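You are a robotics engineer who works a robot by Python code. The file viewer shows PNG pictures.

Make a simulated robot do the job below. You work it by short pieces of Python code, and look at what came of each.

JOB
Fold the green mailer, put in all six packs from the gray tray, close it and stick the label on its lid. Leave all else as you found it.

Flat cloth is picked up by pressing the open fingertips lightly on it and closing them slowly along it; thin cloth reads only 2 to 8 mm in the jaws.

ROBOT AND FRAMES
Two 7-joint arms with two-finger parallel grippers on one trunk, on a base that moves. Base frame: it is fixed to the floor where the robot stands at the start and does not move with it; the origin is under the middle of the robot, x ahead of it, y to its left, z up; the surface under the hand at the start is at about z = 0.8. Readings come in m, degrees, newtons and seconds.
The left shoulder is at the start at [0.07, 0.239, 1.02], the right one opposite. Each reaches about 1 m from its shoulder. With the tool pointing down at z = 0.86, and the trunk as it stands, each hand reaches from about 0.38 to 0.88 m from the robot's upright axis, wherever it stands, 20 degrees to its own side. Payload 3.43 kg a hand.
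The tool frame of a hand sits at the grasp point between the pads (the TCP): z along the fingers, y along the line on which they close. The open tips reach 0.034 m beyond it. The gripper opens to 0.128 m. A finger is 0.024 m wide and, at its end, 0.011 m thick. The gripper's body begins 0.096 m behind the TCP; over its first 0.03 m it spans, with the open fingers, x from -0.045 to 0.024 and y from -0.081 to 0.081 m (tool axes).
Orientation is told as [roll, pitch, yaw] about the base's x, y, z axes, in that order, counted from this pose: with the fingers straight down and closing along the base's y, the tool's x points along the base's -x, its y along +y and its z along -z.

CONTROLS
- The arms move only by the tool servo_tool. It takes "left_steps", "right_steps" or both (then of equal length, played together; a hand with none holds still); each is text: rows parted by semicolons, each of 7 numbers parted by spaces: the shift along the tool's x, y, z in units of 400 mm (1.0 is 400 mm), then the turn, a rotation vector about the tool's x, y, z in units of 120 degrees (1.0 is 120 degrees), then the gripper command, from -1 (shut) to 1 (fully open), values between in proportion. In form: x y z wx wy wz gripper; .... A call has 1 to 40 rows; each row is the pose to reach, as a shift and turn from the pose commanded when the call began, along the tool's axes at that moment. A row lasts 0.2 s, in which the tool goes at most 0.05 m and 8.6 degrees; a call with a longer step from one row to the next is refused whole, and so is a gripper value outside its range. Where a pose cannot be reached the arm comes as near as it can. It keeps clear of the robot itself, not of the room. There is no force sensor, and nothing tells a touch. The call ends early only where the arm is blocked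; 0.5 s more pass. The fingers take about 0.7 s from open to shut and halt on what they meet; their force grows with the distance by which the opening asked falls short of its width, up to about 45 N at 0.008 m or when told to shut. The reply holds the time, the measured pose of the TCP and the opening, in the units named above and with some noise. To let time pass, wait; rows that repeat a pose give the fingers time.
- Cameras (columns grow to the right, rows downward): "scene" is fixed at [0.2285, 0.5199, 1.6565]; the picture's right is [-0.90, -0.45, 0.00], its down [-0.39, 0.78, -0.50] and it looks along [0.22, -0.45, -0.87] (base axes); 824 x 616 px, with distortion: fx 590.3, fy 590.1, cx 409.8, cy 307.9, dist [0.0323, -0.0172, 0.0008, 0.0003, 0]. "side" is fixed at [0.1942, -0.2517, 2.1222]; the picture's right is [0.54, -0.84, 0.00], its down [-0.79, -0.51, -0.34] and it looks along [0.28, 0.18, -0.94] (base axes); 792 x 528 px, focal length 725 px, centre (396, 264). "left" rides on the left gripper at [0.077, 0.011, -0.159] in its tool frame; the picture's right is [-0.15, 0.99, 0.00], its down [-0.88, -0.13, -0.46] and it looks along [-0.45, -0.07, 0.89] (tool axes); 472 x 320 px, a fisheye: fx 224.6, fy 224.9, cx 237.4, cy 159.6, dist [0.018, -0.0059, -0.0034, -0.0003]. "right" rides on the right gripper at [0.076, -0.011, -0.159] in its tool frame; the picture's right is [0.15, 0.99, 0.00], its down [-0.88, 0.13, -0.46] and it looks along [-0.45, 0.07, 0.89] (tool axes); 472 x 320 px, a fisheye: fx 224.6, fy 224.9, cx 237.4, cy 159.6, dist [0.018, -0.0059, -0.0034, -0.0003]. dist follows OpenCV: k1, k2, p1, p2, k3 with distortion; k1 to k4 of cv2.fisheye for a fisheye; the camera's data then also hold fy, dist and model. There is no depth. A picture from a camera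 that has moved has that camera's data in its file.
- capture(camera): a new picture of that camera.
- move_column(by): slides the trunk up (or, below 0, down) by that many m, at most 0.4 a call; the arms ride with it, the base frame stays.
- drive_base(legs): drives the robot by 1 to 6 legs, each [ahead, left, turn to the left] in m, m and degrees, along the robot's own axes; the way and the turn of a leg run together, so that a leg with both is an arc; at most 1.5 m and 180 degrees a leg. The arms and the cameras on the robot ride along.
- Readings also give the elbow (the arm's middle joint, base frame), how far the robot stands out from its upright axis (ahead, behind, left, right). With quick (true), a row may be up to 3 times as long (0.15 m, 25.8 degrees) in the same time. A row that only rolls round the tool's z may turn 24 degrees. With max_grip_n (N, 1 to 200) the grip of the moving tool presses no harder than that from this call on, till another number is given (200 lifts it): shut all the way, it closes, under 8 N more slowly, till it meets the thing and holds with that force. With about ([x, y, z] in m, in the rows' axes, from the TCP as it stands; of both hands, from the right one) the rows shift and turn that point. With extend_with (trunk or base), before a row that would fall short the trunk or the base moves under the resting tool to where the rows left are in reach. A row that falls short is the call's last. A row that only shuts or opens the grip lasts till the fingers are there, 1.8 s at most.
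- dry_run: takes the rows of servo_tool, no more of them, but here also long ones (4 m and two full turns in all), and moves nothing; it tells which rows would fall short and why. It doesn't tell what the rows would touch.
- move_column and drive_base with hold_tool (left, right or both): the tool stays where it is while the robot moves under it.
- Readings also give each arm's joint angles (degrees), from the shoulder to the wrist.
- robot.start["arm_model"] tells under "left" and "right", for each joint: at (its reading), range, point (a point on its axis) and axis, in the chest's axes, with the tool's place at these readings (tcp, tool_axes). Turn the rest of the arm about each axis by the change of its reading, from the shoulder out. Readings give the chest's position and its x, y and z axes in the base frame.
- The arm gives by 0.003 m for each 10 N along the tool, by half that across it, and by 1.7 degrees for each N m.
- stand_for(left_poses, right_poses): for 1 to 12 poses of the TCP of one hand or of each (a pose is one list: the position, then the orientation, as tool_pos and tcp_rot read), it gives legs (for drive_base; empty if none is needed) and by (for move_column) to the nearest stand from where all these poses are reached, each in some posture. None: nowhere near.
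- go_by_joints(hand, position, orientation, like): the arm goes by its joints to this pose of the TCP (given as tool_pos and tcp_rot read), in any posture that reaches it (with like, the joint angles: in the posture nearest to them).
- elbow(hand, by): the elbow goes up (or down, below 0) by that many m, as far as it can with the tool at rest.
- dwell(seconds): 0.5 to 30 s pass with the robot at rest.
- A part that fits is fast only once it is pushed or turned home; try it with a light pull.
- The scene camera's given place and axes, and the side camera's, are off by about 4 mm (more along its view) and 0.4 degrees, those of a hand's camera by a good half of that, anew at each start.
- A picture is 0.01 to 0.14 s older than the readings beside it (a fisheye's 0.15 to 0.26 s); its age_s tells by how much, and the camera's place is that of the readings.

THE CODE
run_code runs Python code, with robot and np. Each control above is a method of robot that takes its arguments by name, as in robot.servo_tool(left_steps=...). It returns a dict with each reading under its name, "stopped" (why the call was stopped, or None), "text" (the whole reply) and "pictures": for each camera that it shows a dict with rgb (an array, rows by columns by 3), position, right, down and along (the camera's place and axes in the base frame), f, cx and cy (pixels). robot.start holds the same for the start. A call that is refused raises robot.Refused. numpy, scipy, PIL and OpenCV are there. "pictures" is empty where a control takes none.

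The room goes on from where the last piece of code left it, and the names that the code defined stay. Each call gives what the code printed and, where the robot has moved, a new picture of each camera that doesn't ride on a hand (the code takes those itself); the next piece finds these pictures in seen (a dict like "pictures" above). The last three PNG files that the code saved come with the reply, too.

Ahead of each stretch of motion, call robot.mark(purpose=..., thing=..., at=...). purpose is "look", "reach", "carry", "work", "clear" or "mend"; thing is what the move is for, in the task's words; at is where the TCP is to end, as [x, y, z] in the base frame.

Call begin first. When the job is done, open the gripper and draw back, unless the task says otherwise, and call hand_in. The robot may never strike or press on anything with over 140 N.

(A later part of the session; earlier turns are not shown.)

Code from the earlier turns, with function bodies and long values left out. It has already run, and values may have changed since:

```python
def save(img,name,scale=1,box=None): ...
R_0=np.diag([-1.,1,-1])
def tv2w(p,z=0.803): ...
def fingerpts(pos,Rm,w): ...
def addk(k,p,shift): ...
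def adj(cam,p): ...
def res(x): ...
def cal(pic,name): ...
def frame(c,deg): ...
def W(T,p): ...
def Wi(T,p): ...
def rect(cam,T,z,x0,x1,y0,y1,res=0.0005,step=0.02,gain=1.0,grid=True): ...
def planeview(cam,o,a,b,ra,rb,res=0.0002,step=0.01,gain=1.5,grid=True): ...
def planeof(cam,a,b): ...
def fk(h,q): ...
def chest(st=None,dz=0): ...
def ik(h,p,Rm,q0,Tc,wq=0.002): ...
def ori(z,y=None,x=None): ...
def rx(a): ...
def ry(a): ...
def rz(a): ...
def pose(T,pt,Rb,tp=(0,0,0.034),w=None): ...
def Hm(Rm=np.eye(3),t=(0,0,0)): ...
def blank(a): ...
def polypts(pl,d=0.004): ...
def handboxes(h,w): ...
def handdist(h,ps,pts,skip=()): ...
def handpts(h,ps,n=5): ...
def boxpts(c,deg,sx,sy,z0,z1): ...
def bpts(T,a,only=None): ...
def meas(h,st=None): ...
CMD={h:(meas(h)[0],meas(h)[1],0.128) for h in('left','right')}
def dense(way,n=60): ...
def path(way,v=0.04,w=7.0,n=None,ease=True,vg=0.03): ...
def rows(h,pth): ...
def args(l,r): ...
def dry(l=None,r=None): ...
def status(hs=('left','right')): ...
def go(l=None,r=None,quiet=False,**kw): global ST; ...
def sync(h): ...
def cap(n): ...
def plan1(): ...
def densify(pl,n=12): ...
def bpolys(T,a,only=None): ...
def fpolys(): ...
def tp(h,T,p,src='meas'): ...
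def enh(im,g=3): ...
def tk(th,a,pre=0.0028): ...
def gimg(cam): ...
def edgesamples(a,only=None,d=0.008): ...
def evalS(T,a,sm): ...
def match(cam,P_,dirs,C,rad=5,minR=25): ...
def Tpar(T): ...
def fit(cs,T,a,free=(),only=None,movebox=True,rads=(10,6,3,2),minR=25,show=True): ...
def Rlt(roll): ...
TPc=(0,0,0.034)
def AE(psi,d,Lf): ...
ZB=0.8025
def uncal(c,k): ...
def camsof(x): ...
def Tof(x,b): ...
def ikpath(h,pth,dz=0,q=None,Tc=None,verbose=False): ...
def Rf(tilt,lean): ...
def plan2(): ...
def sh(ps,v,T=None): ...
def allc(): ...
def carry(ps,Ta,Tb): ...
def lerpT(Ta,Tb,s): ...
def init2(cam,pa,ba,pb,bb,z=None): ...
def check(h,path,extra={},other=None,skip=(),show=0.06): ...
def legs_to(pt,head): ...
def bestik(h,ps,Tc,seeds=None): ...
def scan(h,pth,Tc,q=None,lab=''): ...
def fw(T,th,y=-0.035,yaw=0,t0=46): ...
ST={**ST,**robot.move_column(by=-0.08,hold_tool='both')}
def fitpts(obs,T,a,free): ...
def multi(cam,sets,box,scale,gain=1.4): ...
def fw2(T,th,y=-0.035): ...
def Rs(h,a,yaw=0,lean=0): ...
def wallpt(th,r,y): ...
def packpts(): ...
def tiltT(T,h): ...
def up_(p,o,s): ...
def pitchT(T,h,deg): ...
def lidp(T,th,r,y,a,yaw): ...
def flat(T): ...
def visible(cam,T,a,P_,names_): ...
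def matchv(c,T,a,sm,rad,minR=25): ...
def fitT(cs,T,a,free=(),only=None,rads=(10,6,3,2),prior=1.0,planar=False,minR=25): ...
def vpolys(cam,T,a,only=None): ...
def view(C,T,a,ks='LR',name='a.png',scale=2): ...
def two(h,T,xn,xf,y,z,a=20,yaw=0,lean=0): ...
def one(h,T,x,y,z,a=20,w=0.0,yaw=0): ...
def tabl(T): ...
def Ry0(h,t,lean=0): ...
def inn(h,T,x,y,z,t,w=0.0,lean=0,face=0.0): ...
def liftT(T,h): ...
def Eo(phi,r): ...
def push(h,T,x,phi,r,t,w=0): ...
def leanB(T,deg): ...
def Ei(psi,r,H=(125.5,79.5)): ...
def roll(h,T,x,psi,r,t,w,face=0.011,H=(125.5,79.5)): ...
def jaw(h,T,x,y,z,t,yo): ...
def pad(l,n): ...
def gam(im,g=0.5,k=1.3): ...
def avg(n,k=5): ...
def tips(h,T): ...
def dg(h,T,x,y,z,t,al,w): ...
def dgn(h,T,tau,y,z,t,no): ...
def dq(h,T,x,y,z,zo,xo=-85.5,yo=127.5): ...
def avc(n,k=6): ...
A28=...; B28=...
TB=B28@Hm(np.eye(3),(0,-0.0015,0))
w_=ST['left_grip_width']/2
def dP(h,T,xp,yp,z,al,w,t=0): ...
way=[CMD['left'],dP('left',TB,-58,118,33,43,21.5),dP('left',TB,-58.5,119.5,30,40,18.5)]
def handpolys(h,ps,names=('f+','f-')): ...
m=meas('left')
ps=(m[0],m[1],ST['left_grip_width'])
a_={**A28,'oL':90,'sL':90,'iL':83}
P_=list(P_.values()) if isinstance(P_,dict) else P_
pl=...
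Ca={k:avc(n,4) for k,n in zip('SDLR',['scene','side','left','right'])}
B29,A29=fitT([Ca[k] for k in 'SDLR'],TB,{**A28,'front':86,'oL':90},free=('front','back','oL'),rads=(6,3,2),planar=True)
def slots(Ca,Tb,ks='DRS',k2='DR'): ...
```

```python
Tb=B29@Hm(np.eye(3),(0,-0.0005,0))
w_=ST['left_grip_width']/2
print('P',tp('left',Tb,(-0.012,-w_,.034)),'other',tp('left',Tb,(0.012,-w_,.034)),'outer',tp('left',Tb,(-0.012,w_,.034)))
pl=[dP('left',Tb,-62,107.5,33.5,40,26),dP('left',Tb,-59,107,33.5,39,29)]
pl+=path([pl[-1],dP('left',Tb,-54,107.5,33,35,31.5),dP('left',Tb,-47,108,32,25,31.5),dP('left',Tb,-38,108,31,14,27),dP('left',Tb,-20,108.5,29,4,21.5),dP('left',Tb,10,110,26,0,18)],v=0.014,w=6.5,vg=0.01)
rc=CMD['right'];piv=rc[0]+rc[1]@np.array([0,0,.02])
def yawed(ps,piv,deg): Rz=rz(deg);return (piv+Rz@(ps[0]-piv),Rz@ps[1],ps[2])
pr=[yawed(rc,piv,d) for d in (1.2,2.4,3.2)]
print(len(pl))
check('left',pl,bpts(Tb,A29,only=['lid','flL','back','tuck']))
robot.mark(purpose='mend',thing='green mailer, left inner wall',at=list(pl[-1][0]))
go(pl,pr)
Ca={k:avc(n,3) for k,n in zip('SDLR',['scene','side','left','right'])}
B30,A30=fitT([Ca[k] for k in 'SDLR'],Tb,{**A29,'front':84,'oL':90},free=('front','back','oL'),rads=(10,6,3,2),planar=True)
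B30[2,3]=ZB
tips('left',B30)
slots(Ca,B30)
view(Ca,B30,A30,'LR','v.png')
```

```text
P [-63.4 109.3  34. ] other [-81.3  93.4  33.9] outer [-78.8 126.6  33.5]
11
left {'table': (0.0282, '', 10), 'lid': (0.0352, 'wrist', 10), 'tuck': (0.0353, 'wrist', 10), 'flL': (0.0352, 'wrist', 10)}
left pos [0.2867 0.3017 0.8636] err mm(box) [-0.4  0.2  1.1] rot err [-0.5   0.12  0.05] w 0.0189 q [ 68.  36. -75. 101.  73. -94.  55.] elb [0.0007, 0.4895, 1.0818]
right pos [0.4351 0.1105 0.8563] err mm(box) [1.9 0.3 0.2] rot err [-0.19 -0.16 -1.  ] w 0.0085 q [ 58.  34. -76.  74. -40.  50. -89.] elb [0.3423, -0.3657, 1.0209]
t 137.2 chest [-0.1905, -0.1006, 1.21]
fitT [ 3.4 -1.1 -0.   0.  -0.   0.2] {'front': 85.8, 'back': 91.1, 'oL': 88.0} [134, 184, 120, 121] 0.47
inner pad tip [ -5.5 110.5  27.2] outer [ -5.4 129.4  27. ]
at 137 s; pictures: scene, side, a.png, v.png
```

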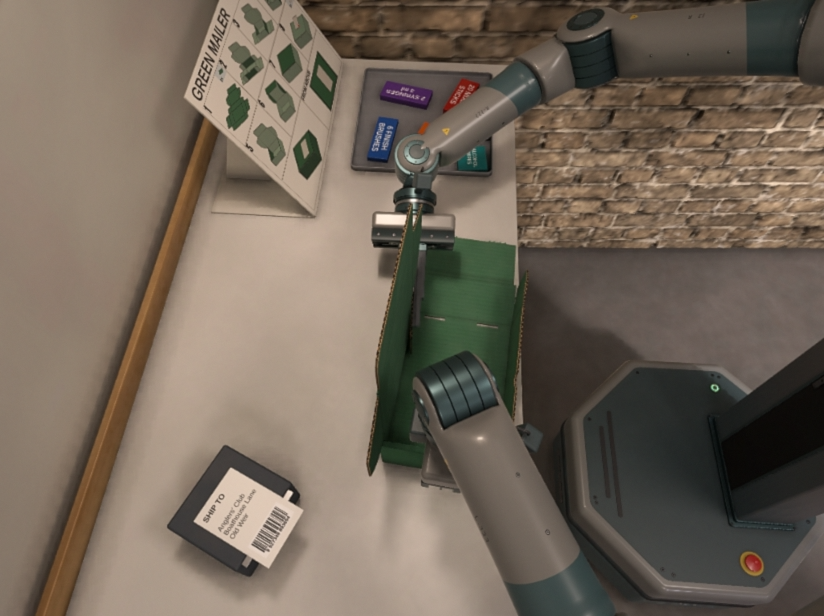

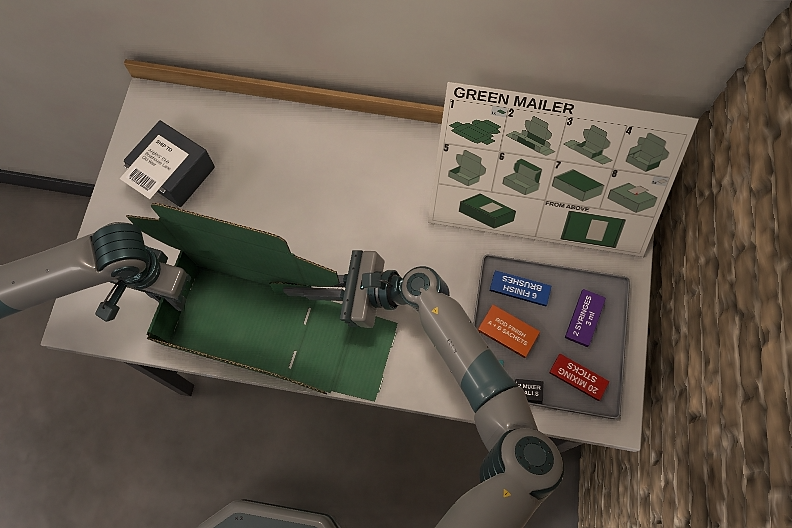

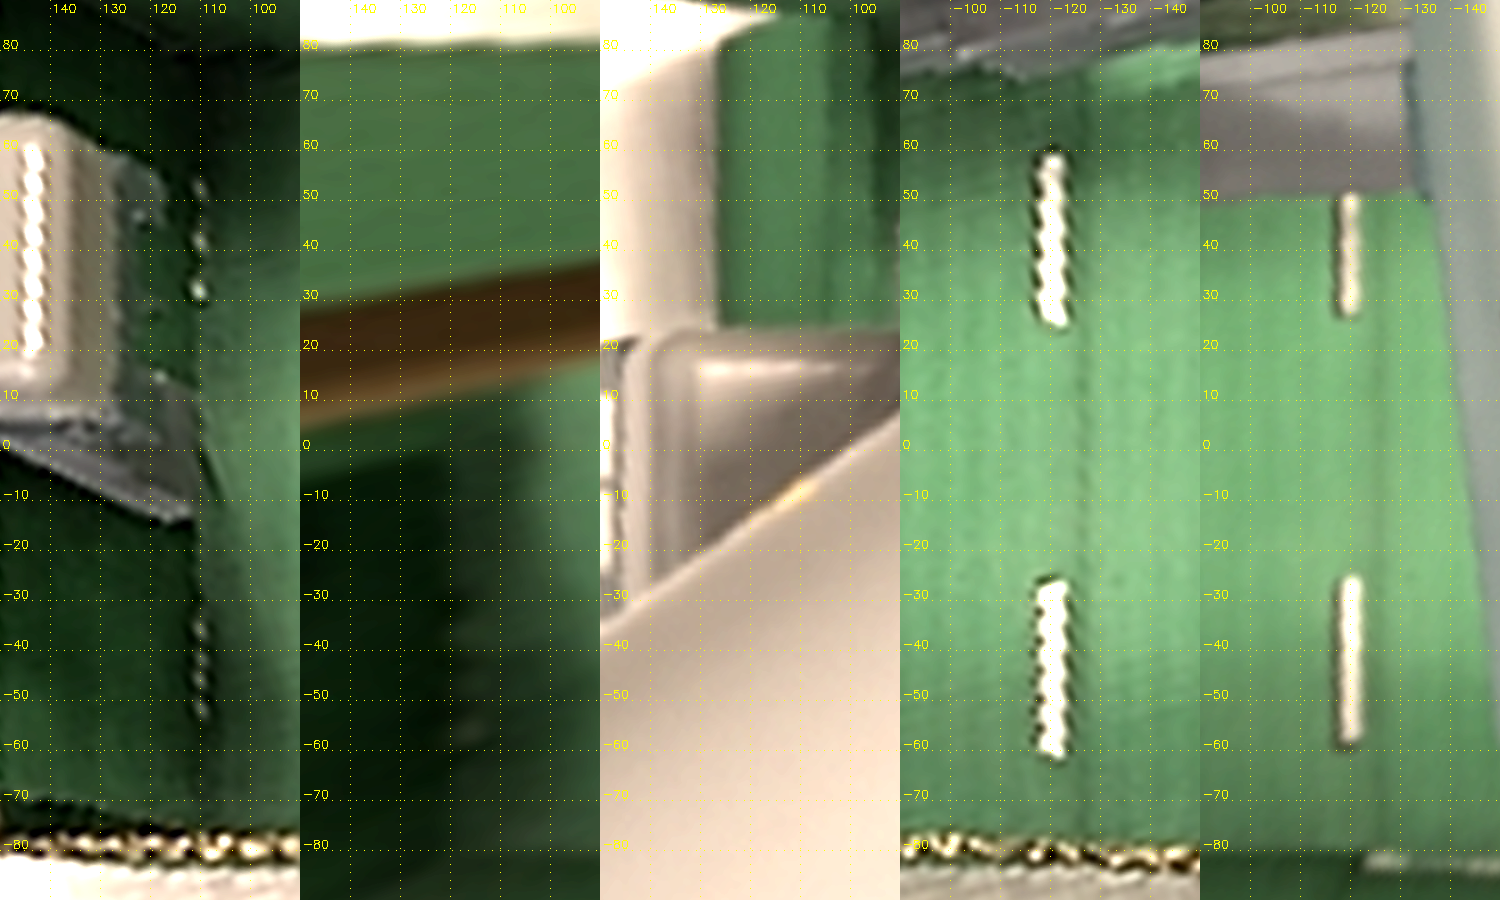

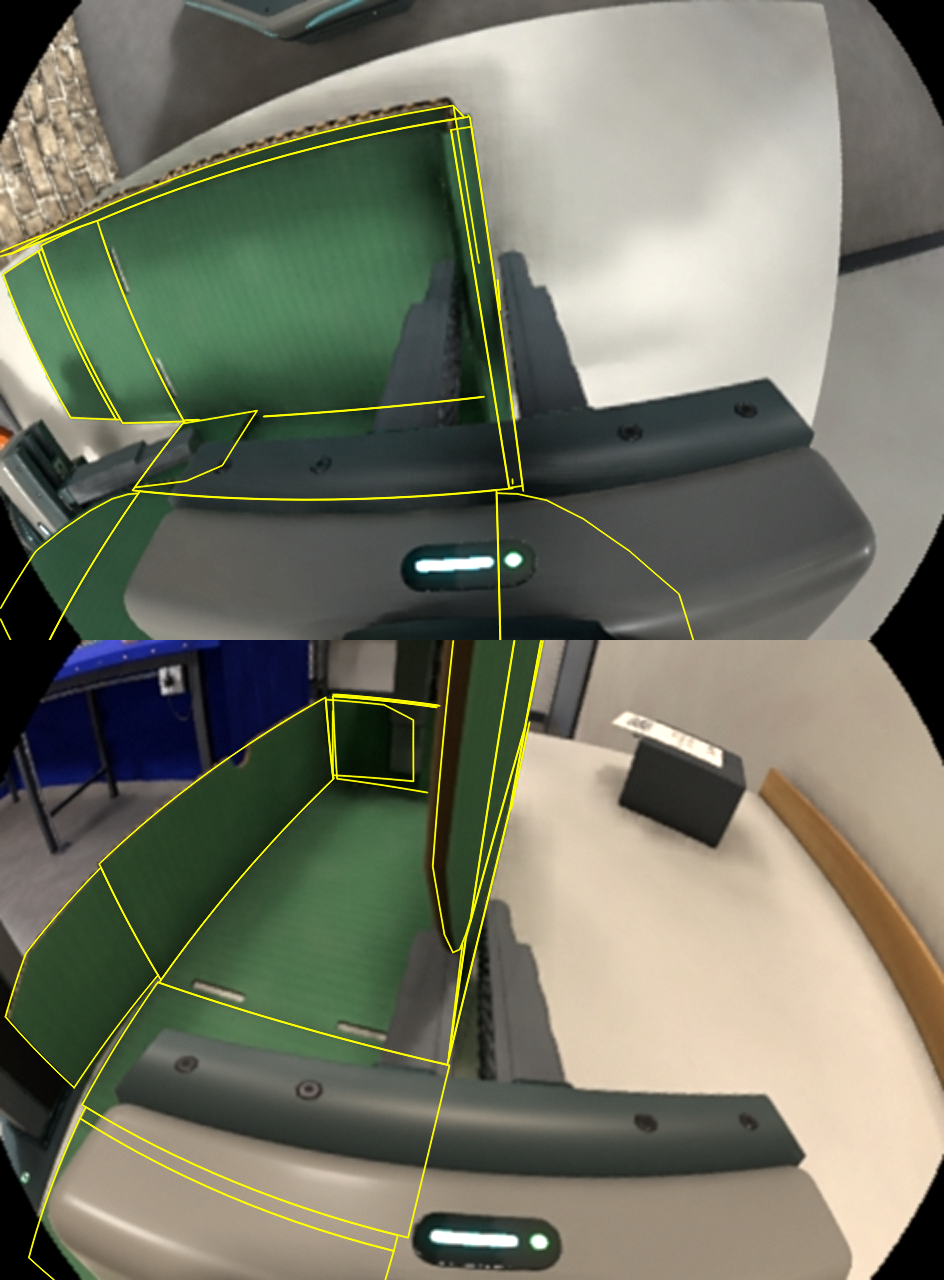

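```python
Tb=B30
def sq(h,T,x,y,z,w): s=1 if h=='left' else -1;return pose(T,(x/1000,s*y/1000,z/1000),R_0,TPc,w/1000)
pl=[sq('left',Tb,-5,121,26,14),sq('left',Tb,-5,122,26,9),sq('left',Tb,-5,122.5,25.5,3),sq('left',Tb,-5,122.5,24,0),sq('left',Tb,-5,122.5,22.5,0)]
robot.mark(purpose='work',thing='green mailer, left inner wall tabs',at=list(pl[-1][0]))
go(pl,None)
print(ST['text'][-400:])
Ca={k:avc(n,3) for k,n in zip('SDLR',['scene','side','left','right'])}
B31,A31=fitT([Ca[k] for k in 'SDLR'],Tb,{**A30,'oL':90},free=('front','back','oL'),rads=(6,3,2),planar=True)
B31[2,3]=ZB
tips('left',B31)
slots(Ca,B31,'DLS')
save(gam(Ca['L']['rgb'],0.55,1.3),'l.png',5,(150,30,320,240))
```

```text
left pos [0.2872 0.3046 0.8611] err mm(box) [0.9 0.3 2.1] rot err [ 0.01  0.3  -0.22] w 0.0083 q [ 68.  36. -75. 101.  73. -95.  55.] elb [0.0002, 0.4869, 1.0807]
right pos [0.4353 0.1097 0.8564] err mm(box) [ 1.9 -0.5  0.3] rot err [-0.19 -0.16 -1.  ] w 0.0085 q [ 58.  34. -76.  74. -40.  50. -89.] elb [0.3424, -0.3724, 1.0214]
t 138.7 chest [-0.1908, -0.1007, 1.21]
4.4, -76.2, 74.1, -40.3, 50.3, -89.1]
right_elbow: [0.3424, -0.3724, 1.0214]
left joints allow a turn about the tool's z of: [230.0, -120.0]
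trunk travel left (down, up): [-0.689, 0.251]
robot x, y, heading: [-0.1939, -0.1069, 23.0]
stands out: [0.731, 0.299, 0.544, 0.537]
chest position: [-0.1908, -0.1007, 1.21]
chest axes: [[0.9197, 0.3925, -0.0043], [-0.3925, 0.9197, 0.0], [0.004, 0.0017, 1.0]]
fitT [-1.7  0.5 -0.  -0.4  0.   0.1] {'front': 85.4, 'back': 90.9, 'oL': 90.0} [137, 173, 99, 139] 0.46
inner pad tip [ -2.5 118.2  24.6] outer [ -2.4 126.5  24.6]
at 139 s; pictures: scene, side, a.png, l.png
```

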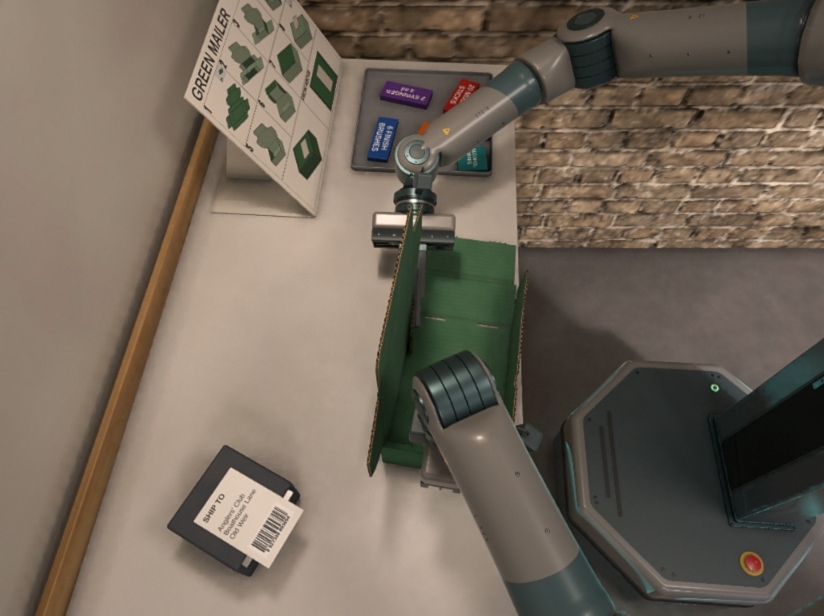

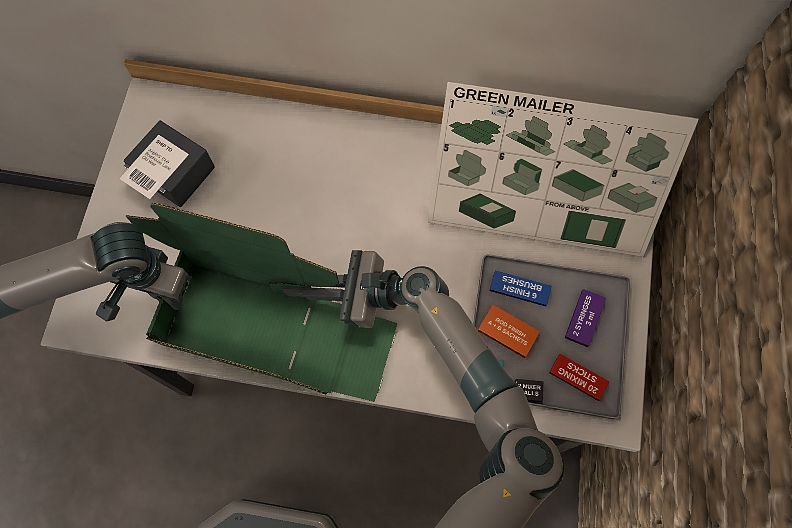

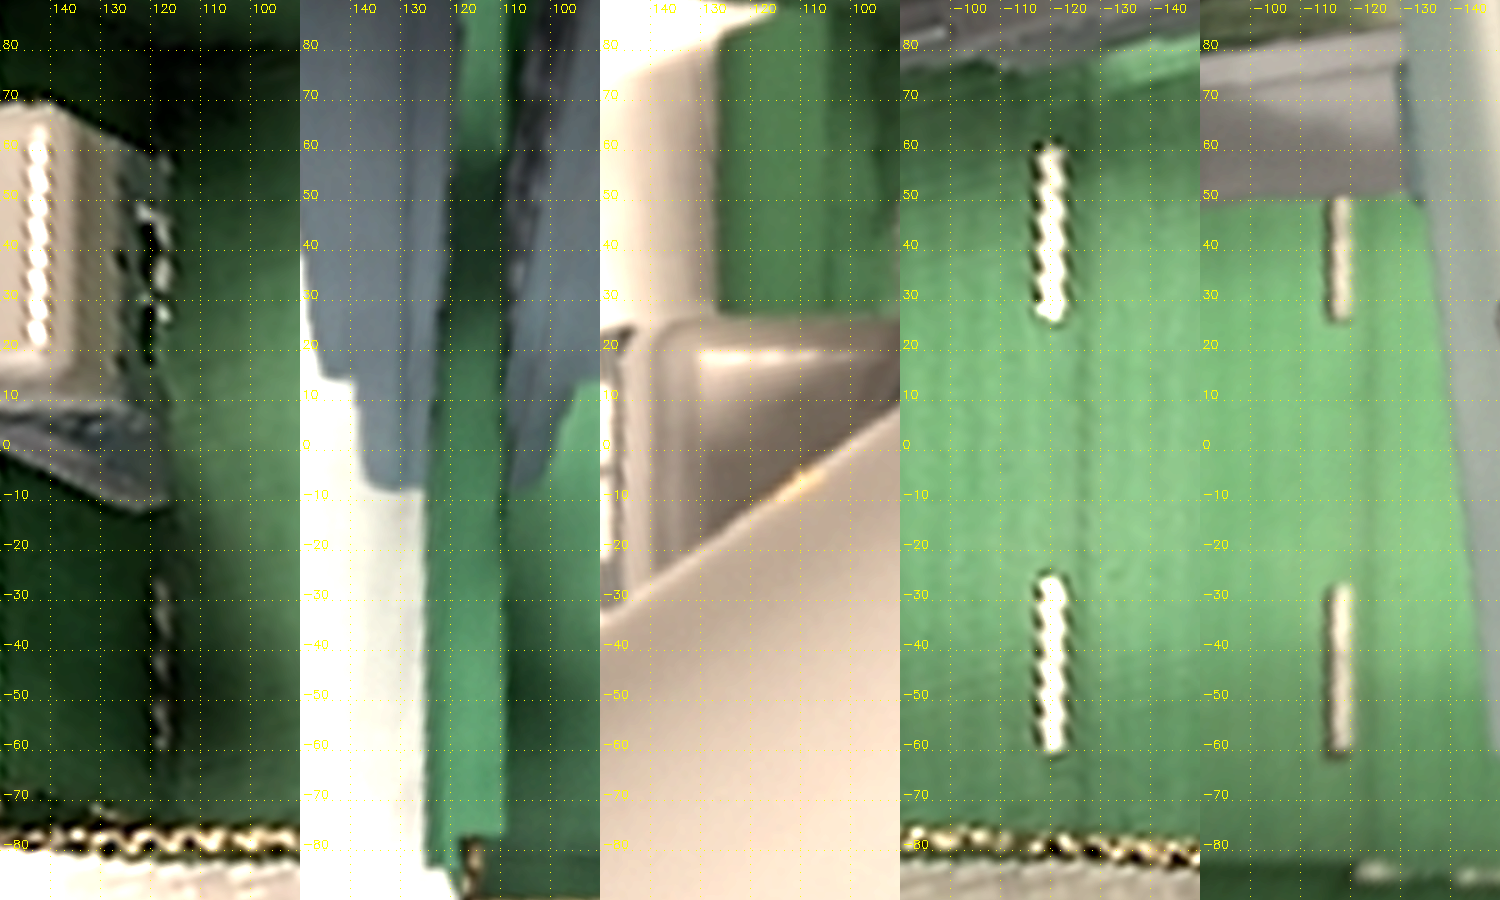

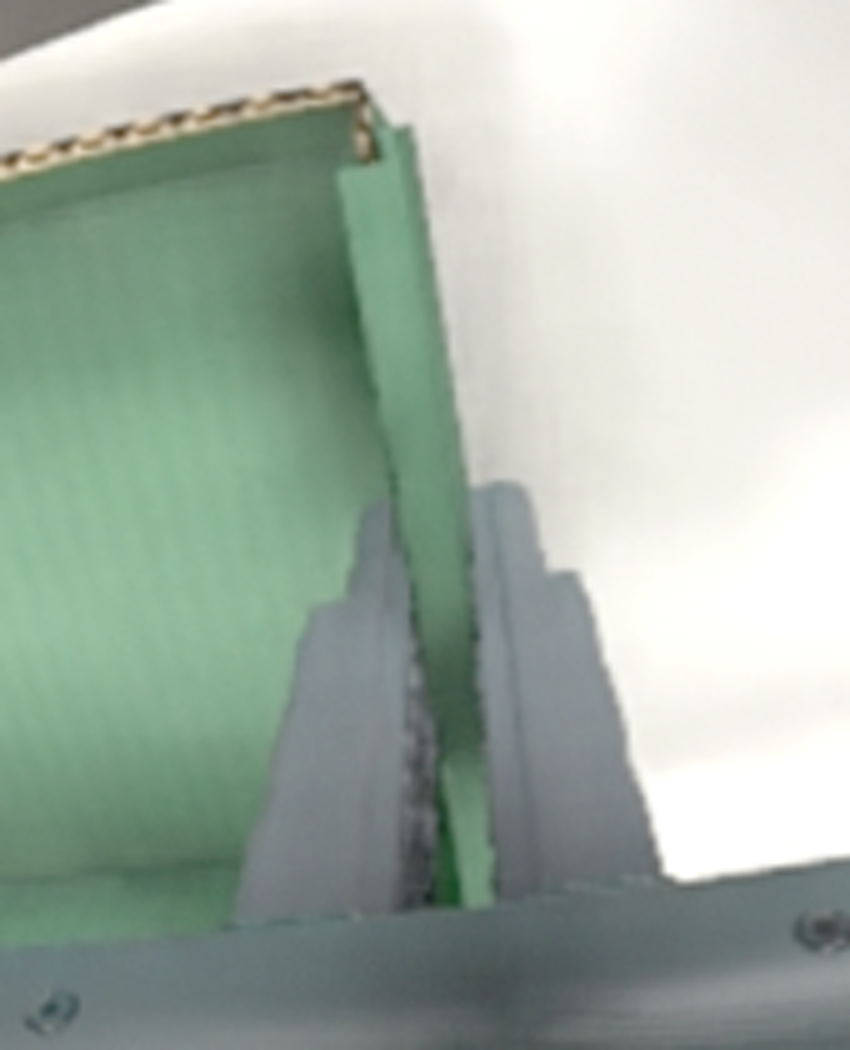

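```python
Tb=B31
pl=[sq('left',Tb,-3,121.5,24,14),sq('left',Tb,-3,120,24.5,24)]
robot.mark(purpose='work',thing='green mailer, check the left tabs',at=list(pl[-1][0]))
go(pl,None)
Ca={k:avc(n,3) for k,n in zip('SDLR',['scene','side','left','right'])}
B32,A32=fitT([Ca[k] for k in 'SDLR'],Tb,{**A31,'oL':90},free=('front','back','oL'),rads=(6,3,2),planar=True)
B32[2,3]=ZB
tips('left',B32)
slots(Ca,B32,'DLS')
save(gam(Ca['L']['rgb'],0.55,1.3),'l.png',5,(150,30,320,240))
```

```text
left pos [0.2873 0.3024 0.8615] err mm(box) [0.2 0.3 0.5] rot err [ 0.01  0.3  -0.29] w 0.0242 q [ 68.  36. -75. 101.  73. -95.  56.] elb [0.0018, 0.4858, 1.0798]
right pos [0.4355 0.1096 0.8544] err mm(box) [ 2.  -0.7 -1.7] rot err [-0.09 -0.08 -0.71] w 0.0085 q [ 58.  34. -76.  74. -40.  51. -89.] elb [0.3421, -0.3663, 1.0214]
t 139.7 chest [-0.1904, -0.1006, 1.2099]
fitT [ 1.1 -1.4 -0.  -0.  -0.   0.1] {'front': 83.8, 'back': 91.2, 'oL': 88.3} [118, 198, 94, 132] 0.53
inner pad tip [ -3.9 109.6  25. ] outer [ -3.7 133.8  25. ]
at 140 s; pictures: scene, side, a.png, l.png
```

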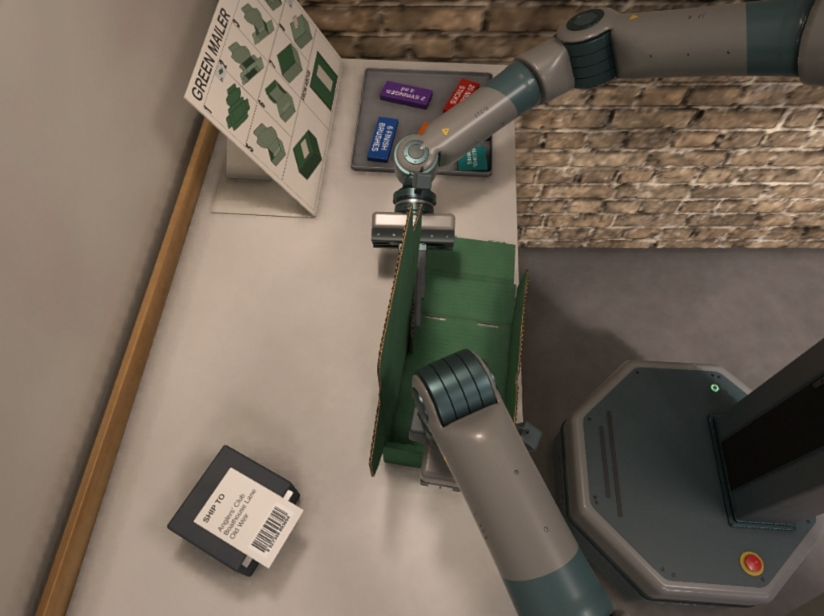

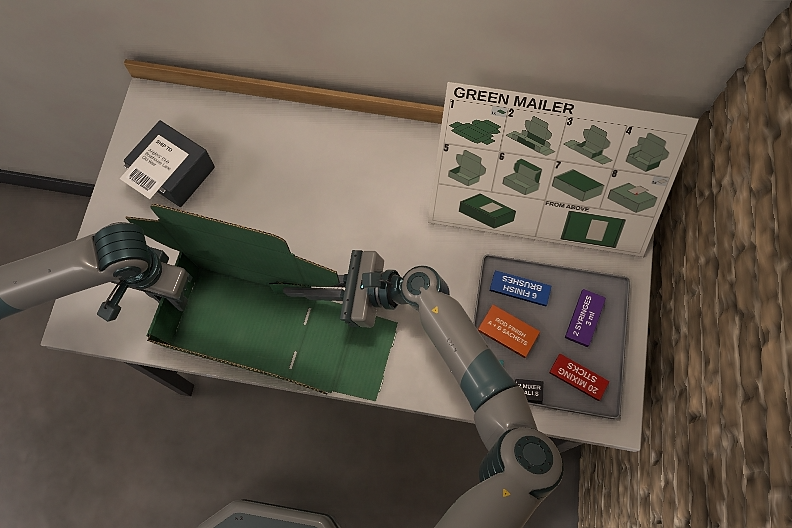

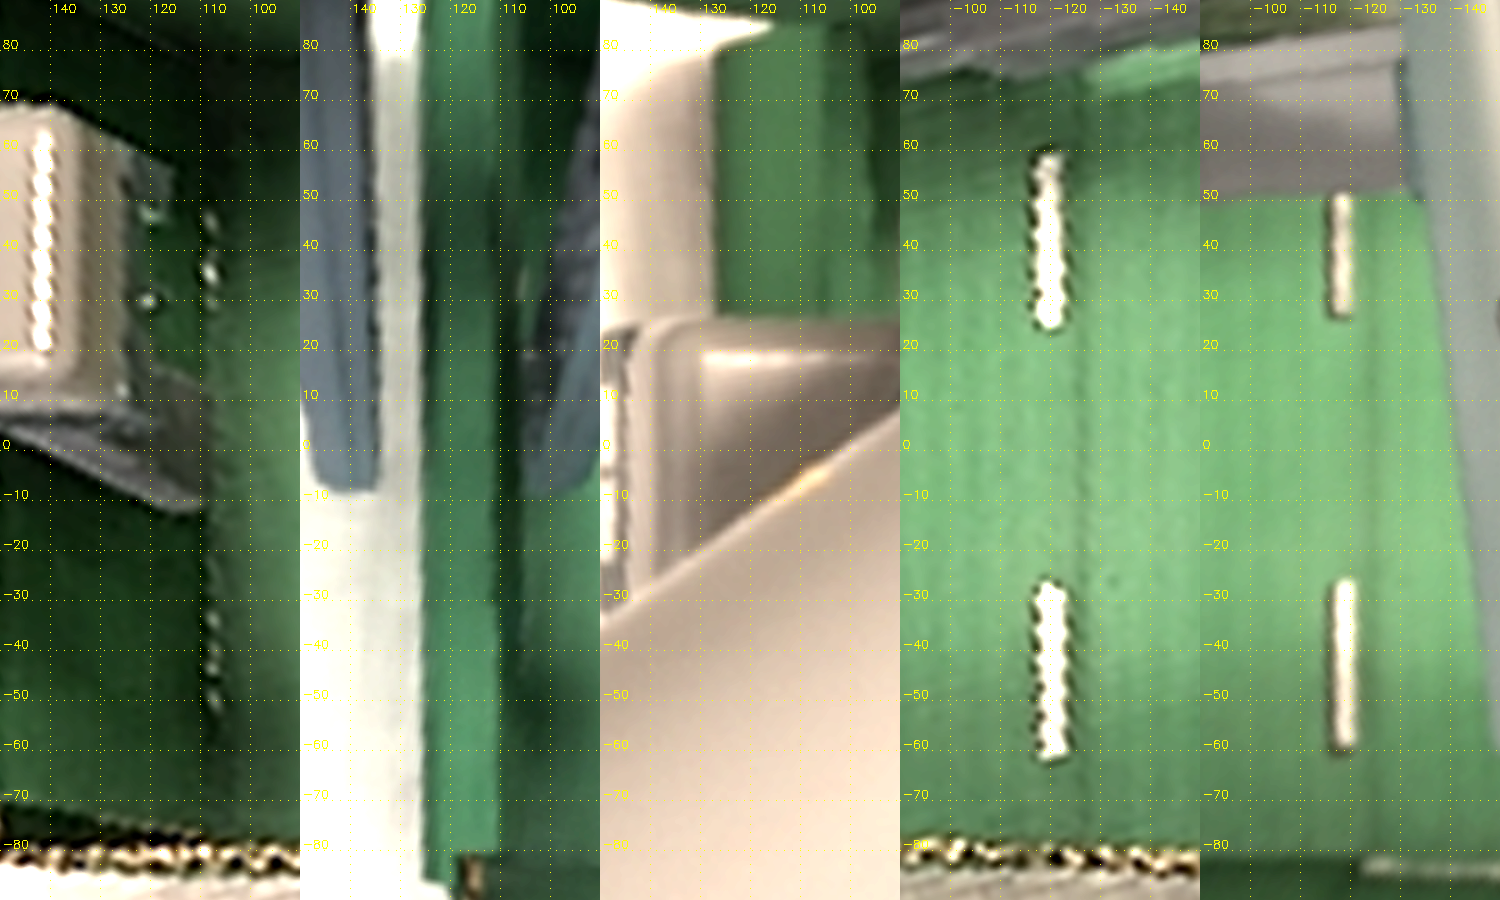

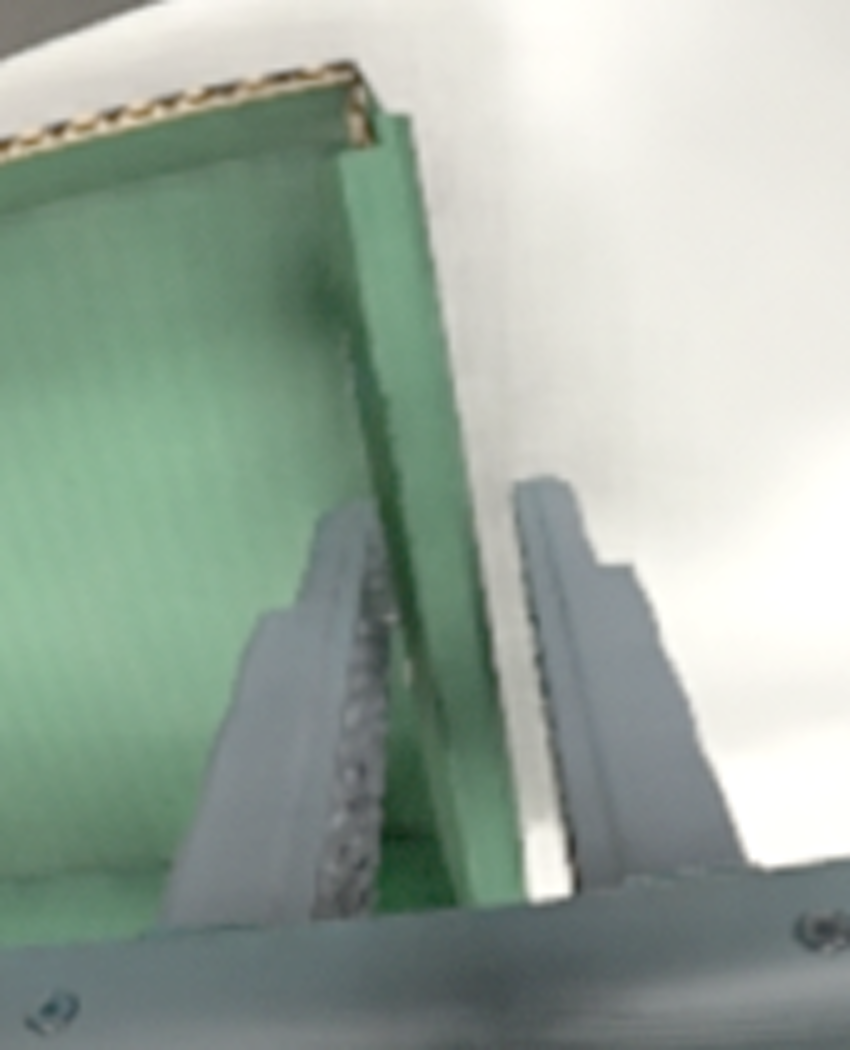

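```python
Tb=B32@Hm(np.eye(3),(0,0.0005,0))
def tp_(h,T,x,y,z,t,w,wc=None):
    p=inn(h,T,x,y,z,t,w);return (p[0],p[1],(w if wc is None else wc)/1000)
pl=[tp_('left',Tb,-4,112,23,-2,20.5),tp_('left',Tb,-4,115,20,-4,17),tp_('left',Tb,-4,117.5,17,-4,13.8),tp_('left',Tb,-4,118,13,-4,13.5,10.3),tp_('left',Tb,-4,118,9,-4,13.5,10.3),tp_('left',Tb,-4,118,6,-4,13.5,10.3)]
robot.mark(purpose='work',thing='green mailer, left inner wall tabs',at=list(pl[-1][0]))
go(pl,None)
Cq={k:avc(n,3) for k,n in zip('SDLR',['scene','side','left','right'])}
B33,A33=fitT([Cq[k] for k in 'SDLR'],Tb,{**A32,'oL':90},free=('front','back','oL'),rads=(6,3,2),planar=True)
B33[2,3]=ZB
tips('left',B33)
slots(Cq,B33,'DLS')
save(gam(Cq['L']['rgb'],0.55,1.3),'l.png',5,(150,30,320,240))
print([k for k in ST if 'click' in k.lower()],'click' in ST['text'].lower())
```

```text
left pos [0.2866 0.3035 0.8483] err mm(box) [0.  0.1 5.4] rot err [-1.01 -0.26 -0.02] w 0.0122 q [ 68.  35. -77. 100.  70. -95.  57.] elb [0.0079, 0.4831, 1.0785]
right pos [0.4355 0.111  0.8551] err mm(box) [ 2.5  0.6 -1. ] rot err [-0.1  -0.04 -0.71] w 0.0084 q [ 58.  34. -76.  74. -40.  51. -89.] elb [0.3421, -0.3663, 1.0214]
t 141.4 chest [-0.1902, -0.1001, 1.2102]
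fitT [-1.5  1.9  0.   0.5  0.5  0.2] {'front': 83.6, 'back': 91.5, 'oL': 91.0} [129, 220, 67, 148] 0.62
inner pad tip [ -1.9 116.3  11.5] outer [ -1.8 128.5  12.2]
[] False
at 141 s; pictures: scene, side, a.png, l.png
```

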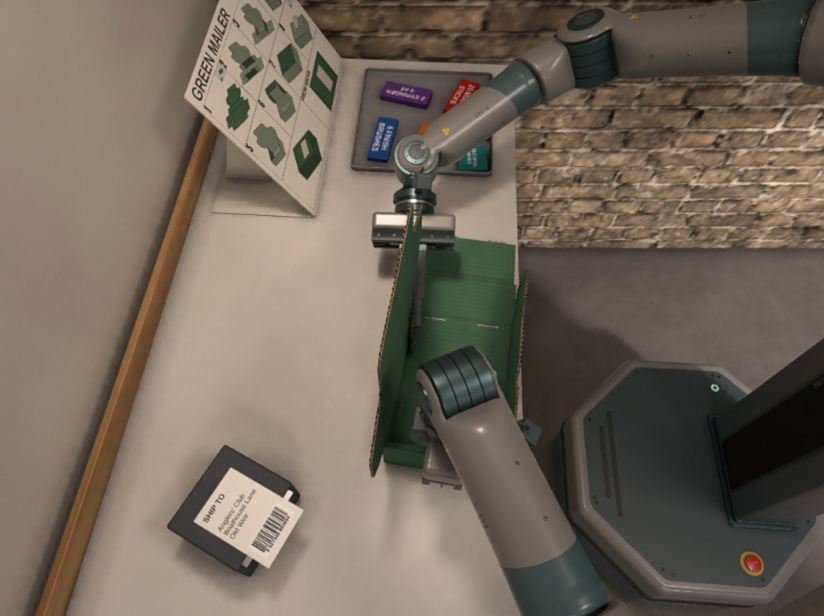

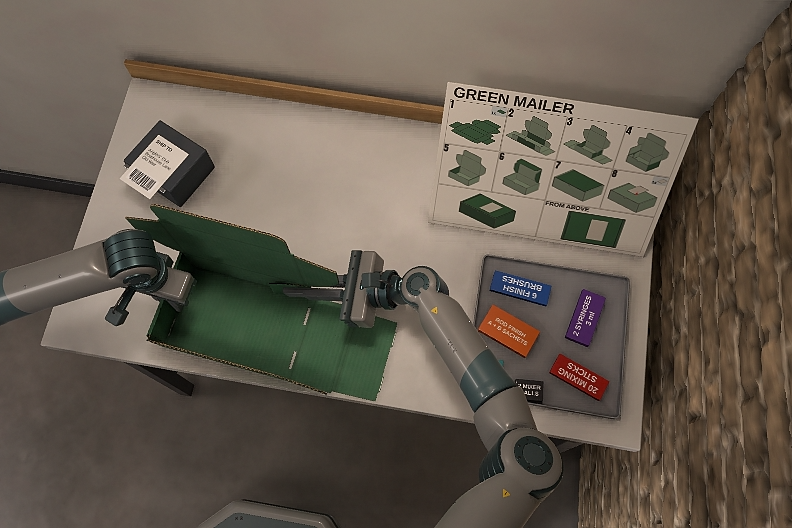

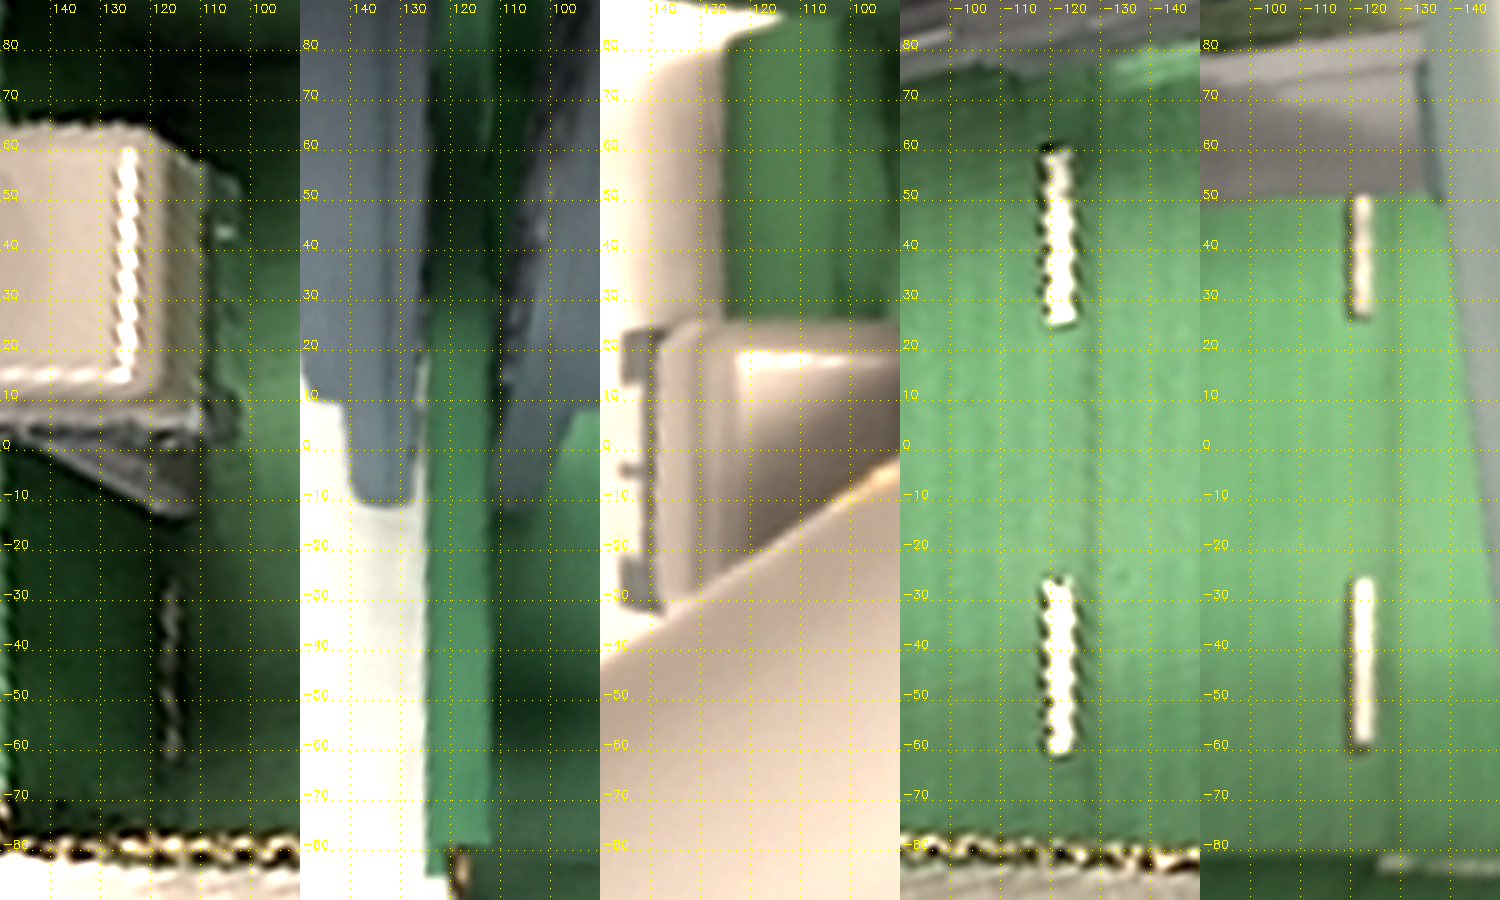

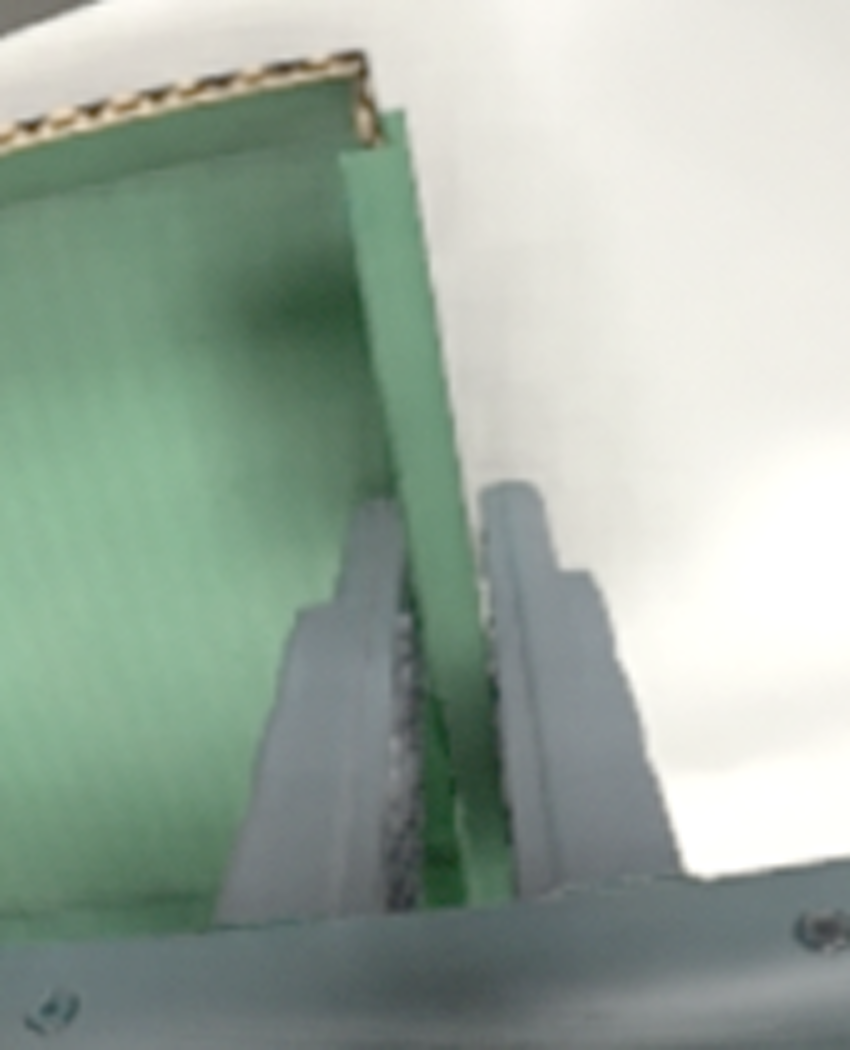

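```python
Tb=B33@Hm(np.eye(3),(0,-0.0015,0))
pl=[tp_('left',Tb,-3,114,11,-3,19),tp_('left',Tb,-3,109,15,-1,24)]
robot.mark(purpose='work',thing='green mailer, check the left tabs',at=list(pl[-1][0]))
go(pl,None)
Ca={k:avc(n,3) for k,n in zip('SDLR',['scene','side','left','right'])}
B34,A34=fitT([Ca[k] for k in 'SDLR'],Tb,{**A33,'oL':90},free=('front','back','oL'),rads=(6,3,2),planar=True)
B34[2,3]=ZB
tips('left',B34)
slots(Ca,B34,'DLS')
save(gam(Ca['L']['rgb'],0.55,1.3),'l.png',5,(150,30,320,240))
```

```text
left pos [0.2869 0.3008 0.8519] err mm(box) [ 0.4 -1.   0.2] rot err [-0.19  0.21 -0.24] w 0.0241 q [ 68.  35. -76. 100.  72. -95.  56.] elb [0.0022, 0.4879, 1.0774]
right pos [0.436  0.1106 0.8552] err mm(box) [ 2.8  0.1 -0.9] rot err [-0.2  -0.05 -0.51] w 0.0084 q [ 58.  34. -76.  74. -40.  51. -89.] elb [0.3428, -0.3655, 1.023]
t 142.3 chest [-0.1901, -0.1016, 1.2106]
fitT [-0.2 -0.8 -0.  -0.3 -0.   0.4] {'front': 84.2, 'back': 91.0, 'oL': 88.8} [130, 196, 103, 137] 0.54
inner pad tip [ -1.9 108.6  15.2] outer [ -1.6 132.7  15.6]
at 142 s; pictures: scene, side, a.png, l.png
```

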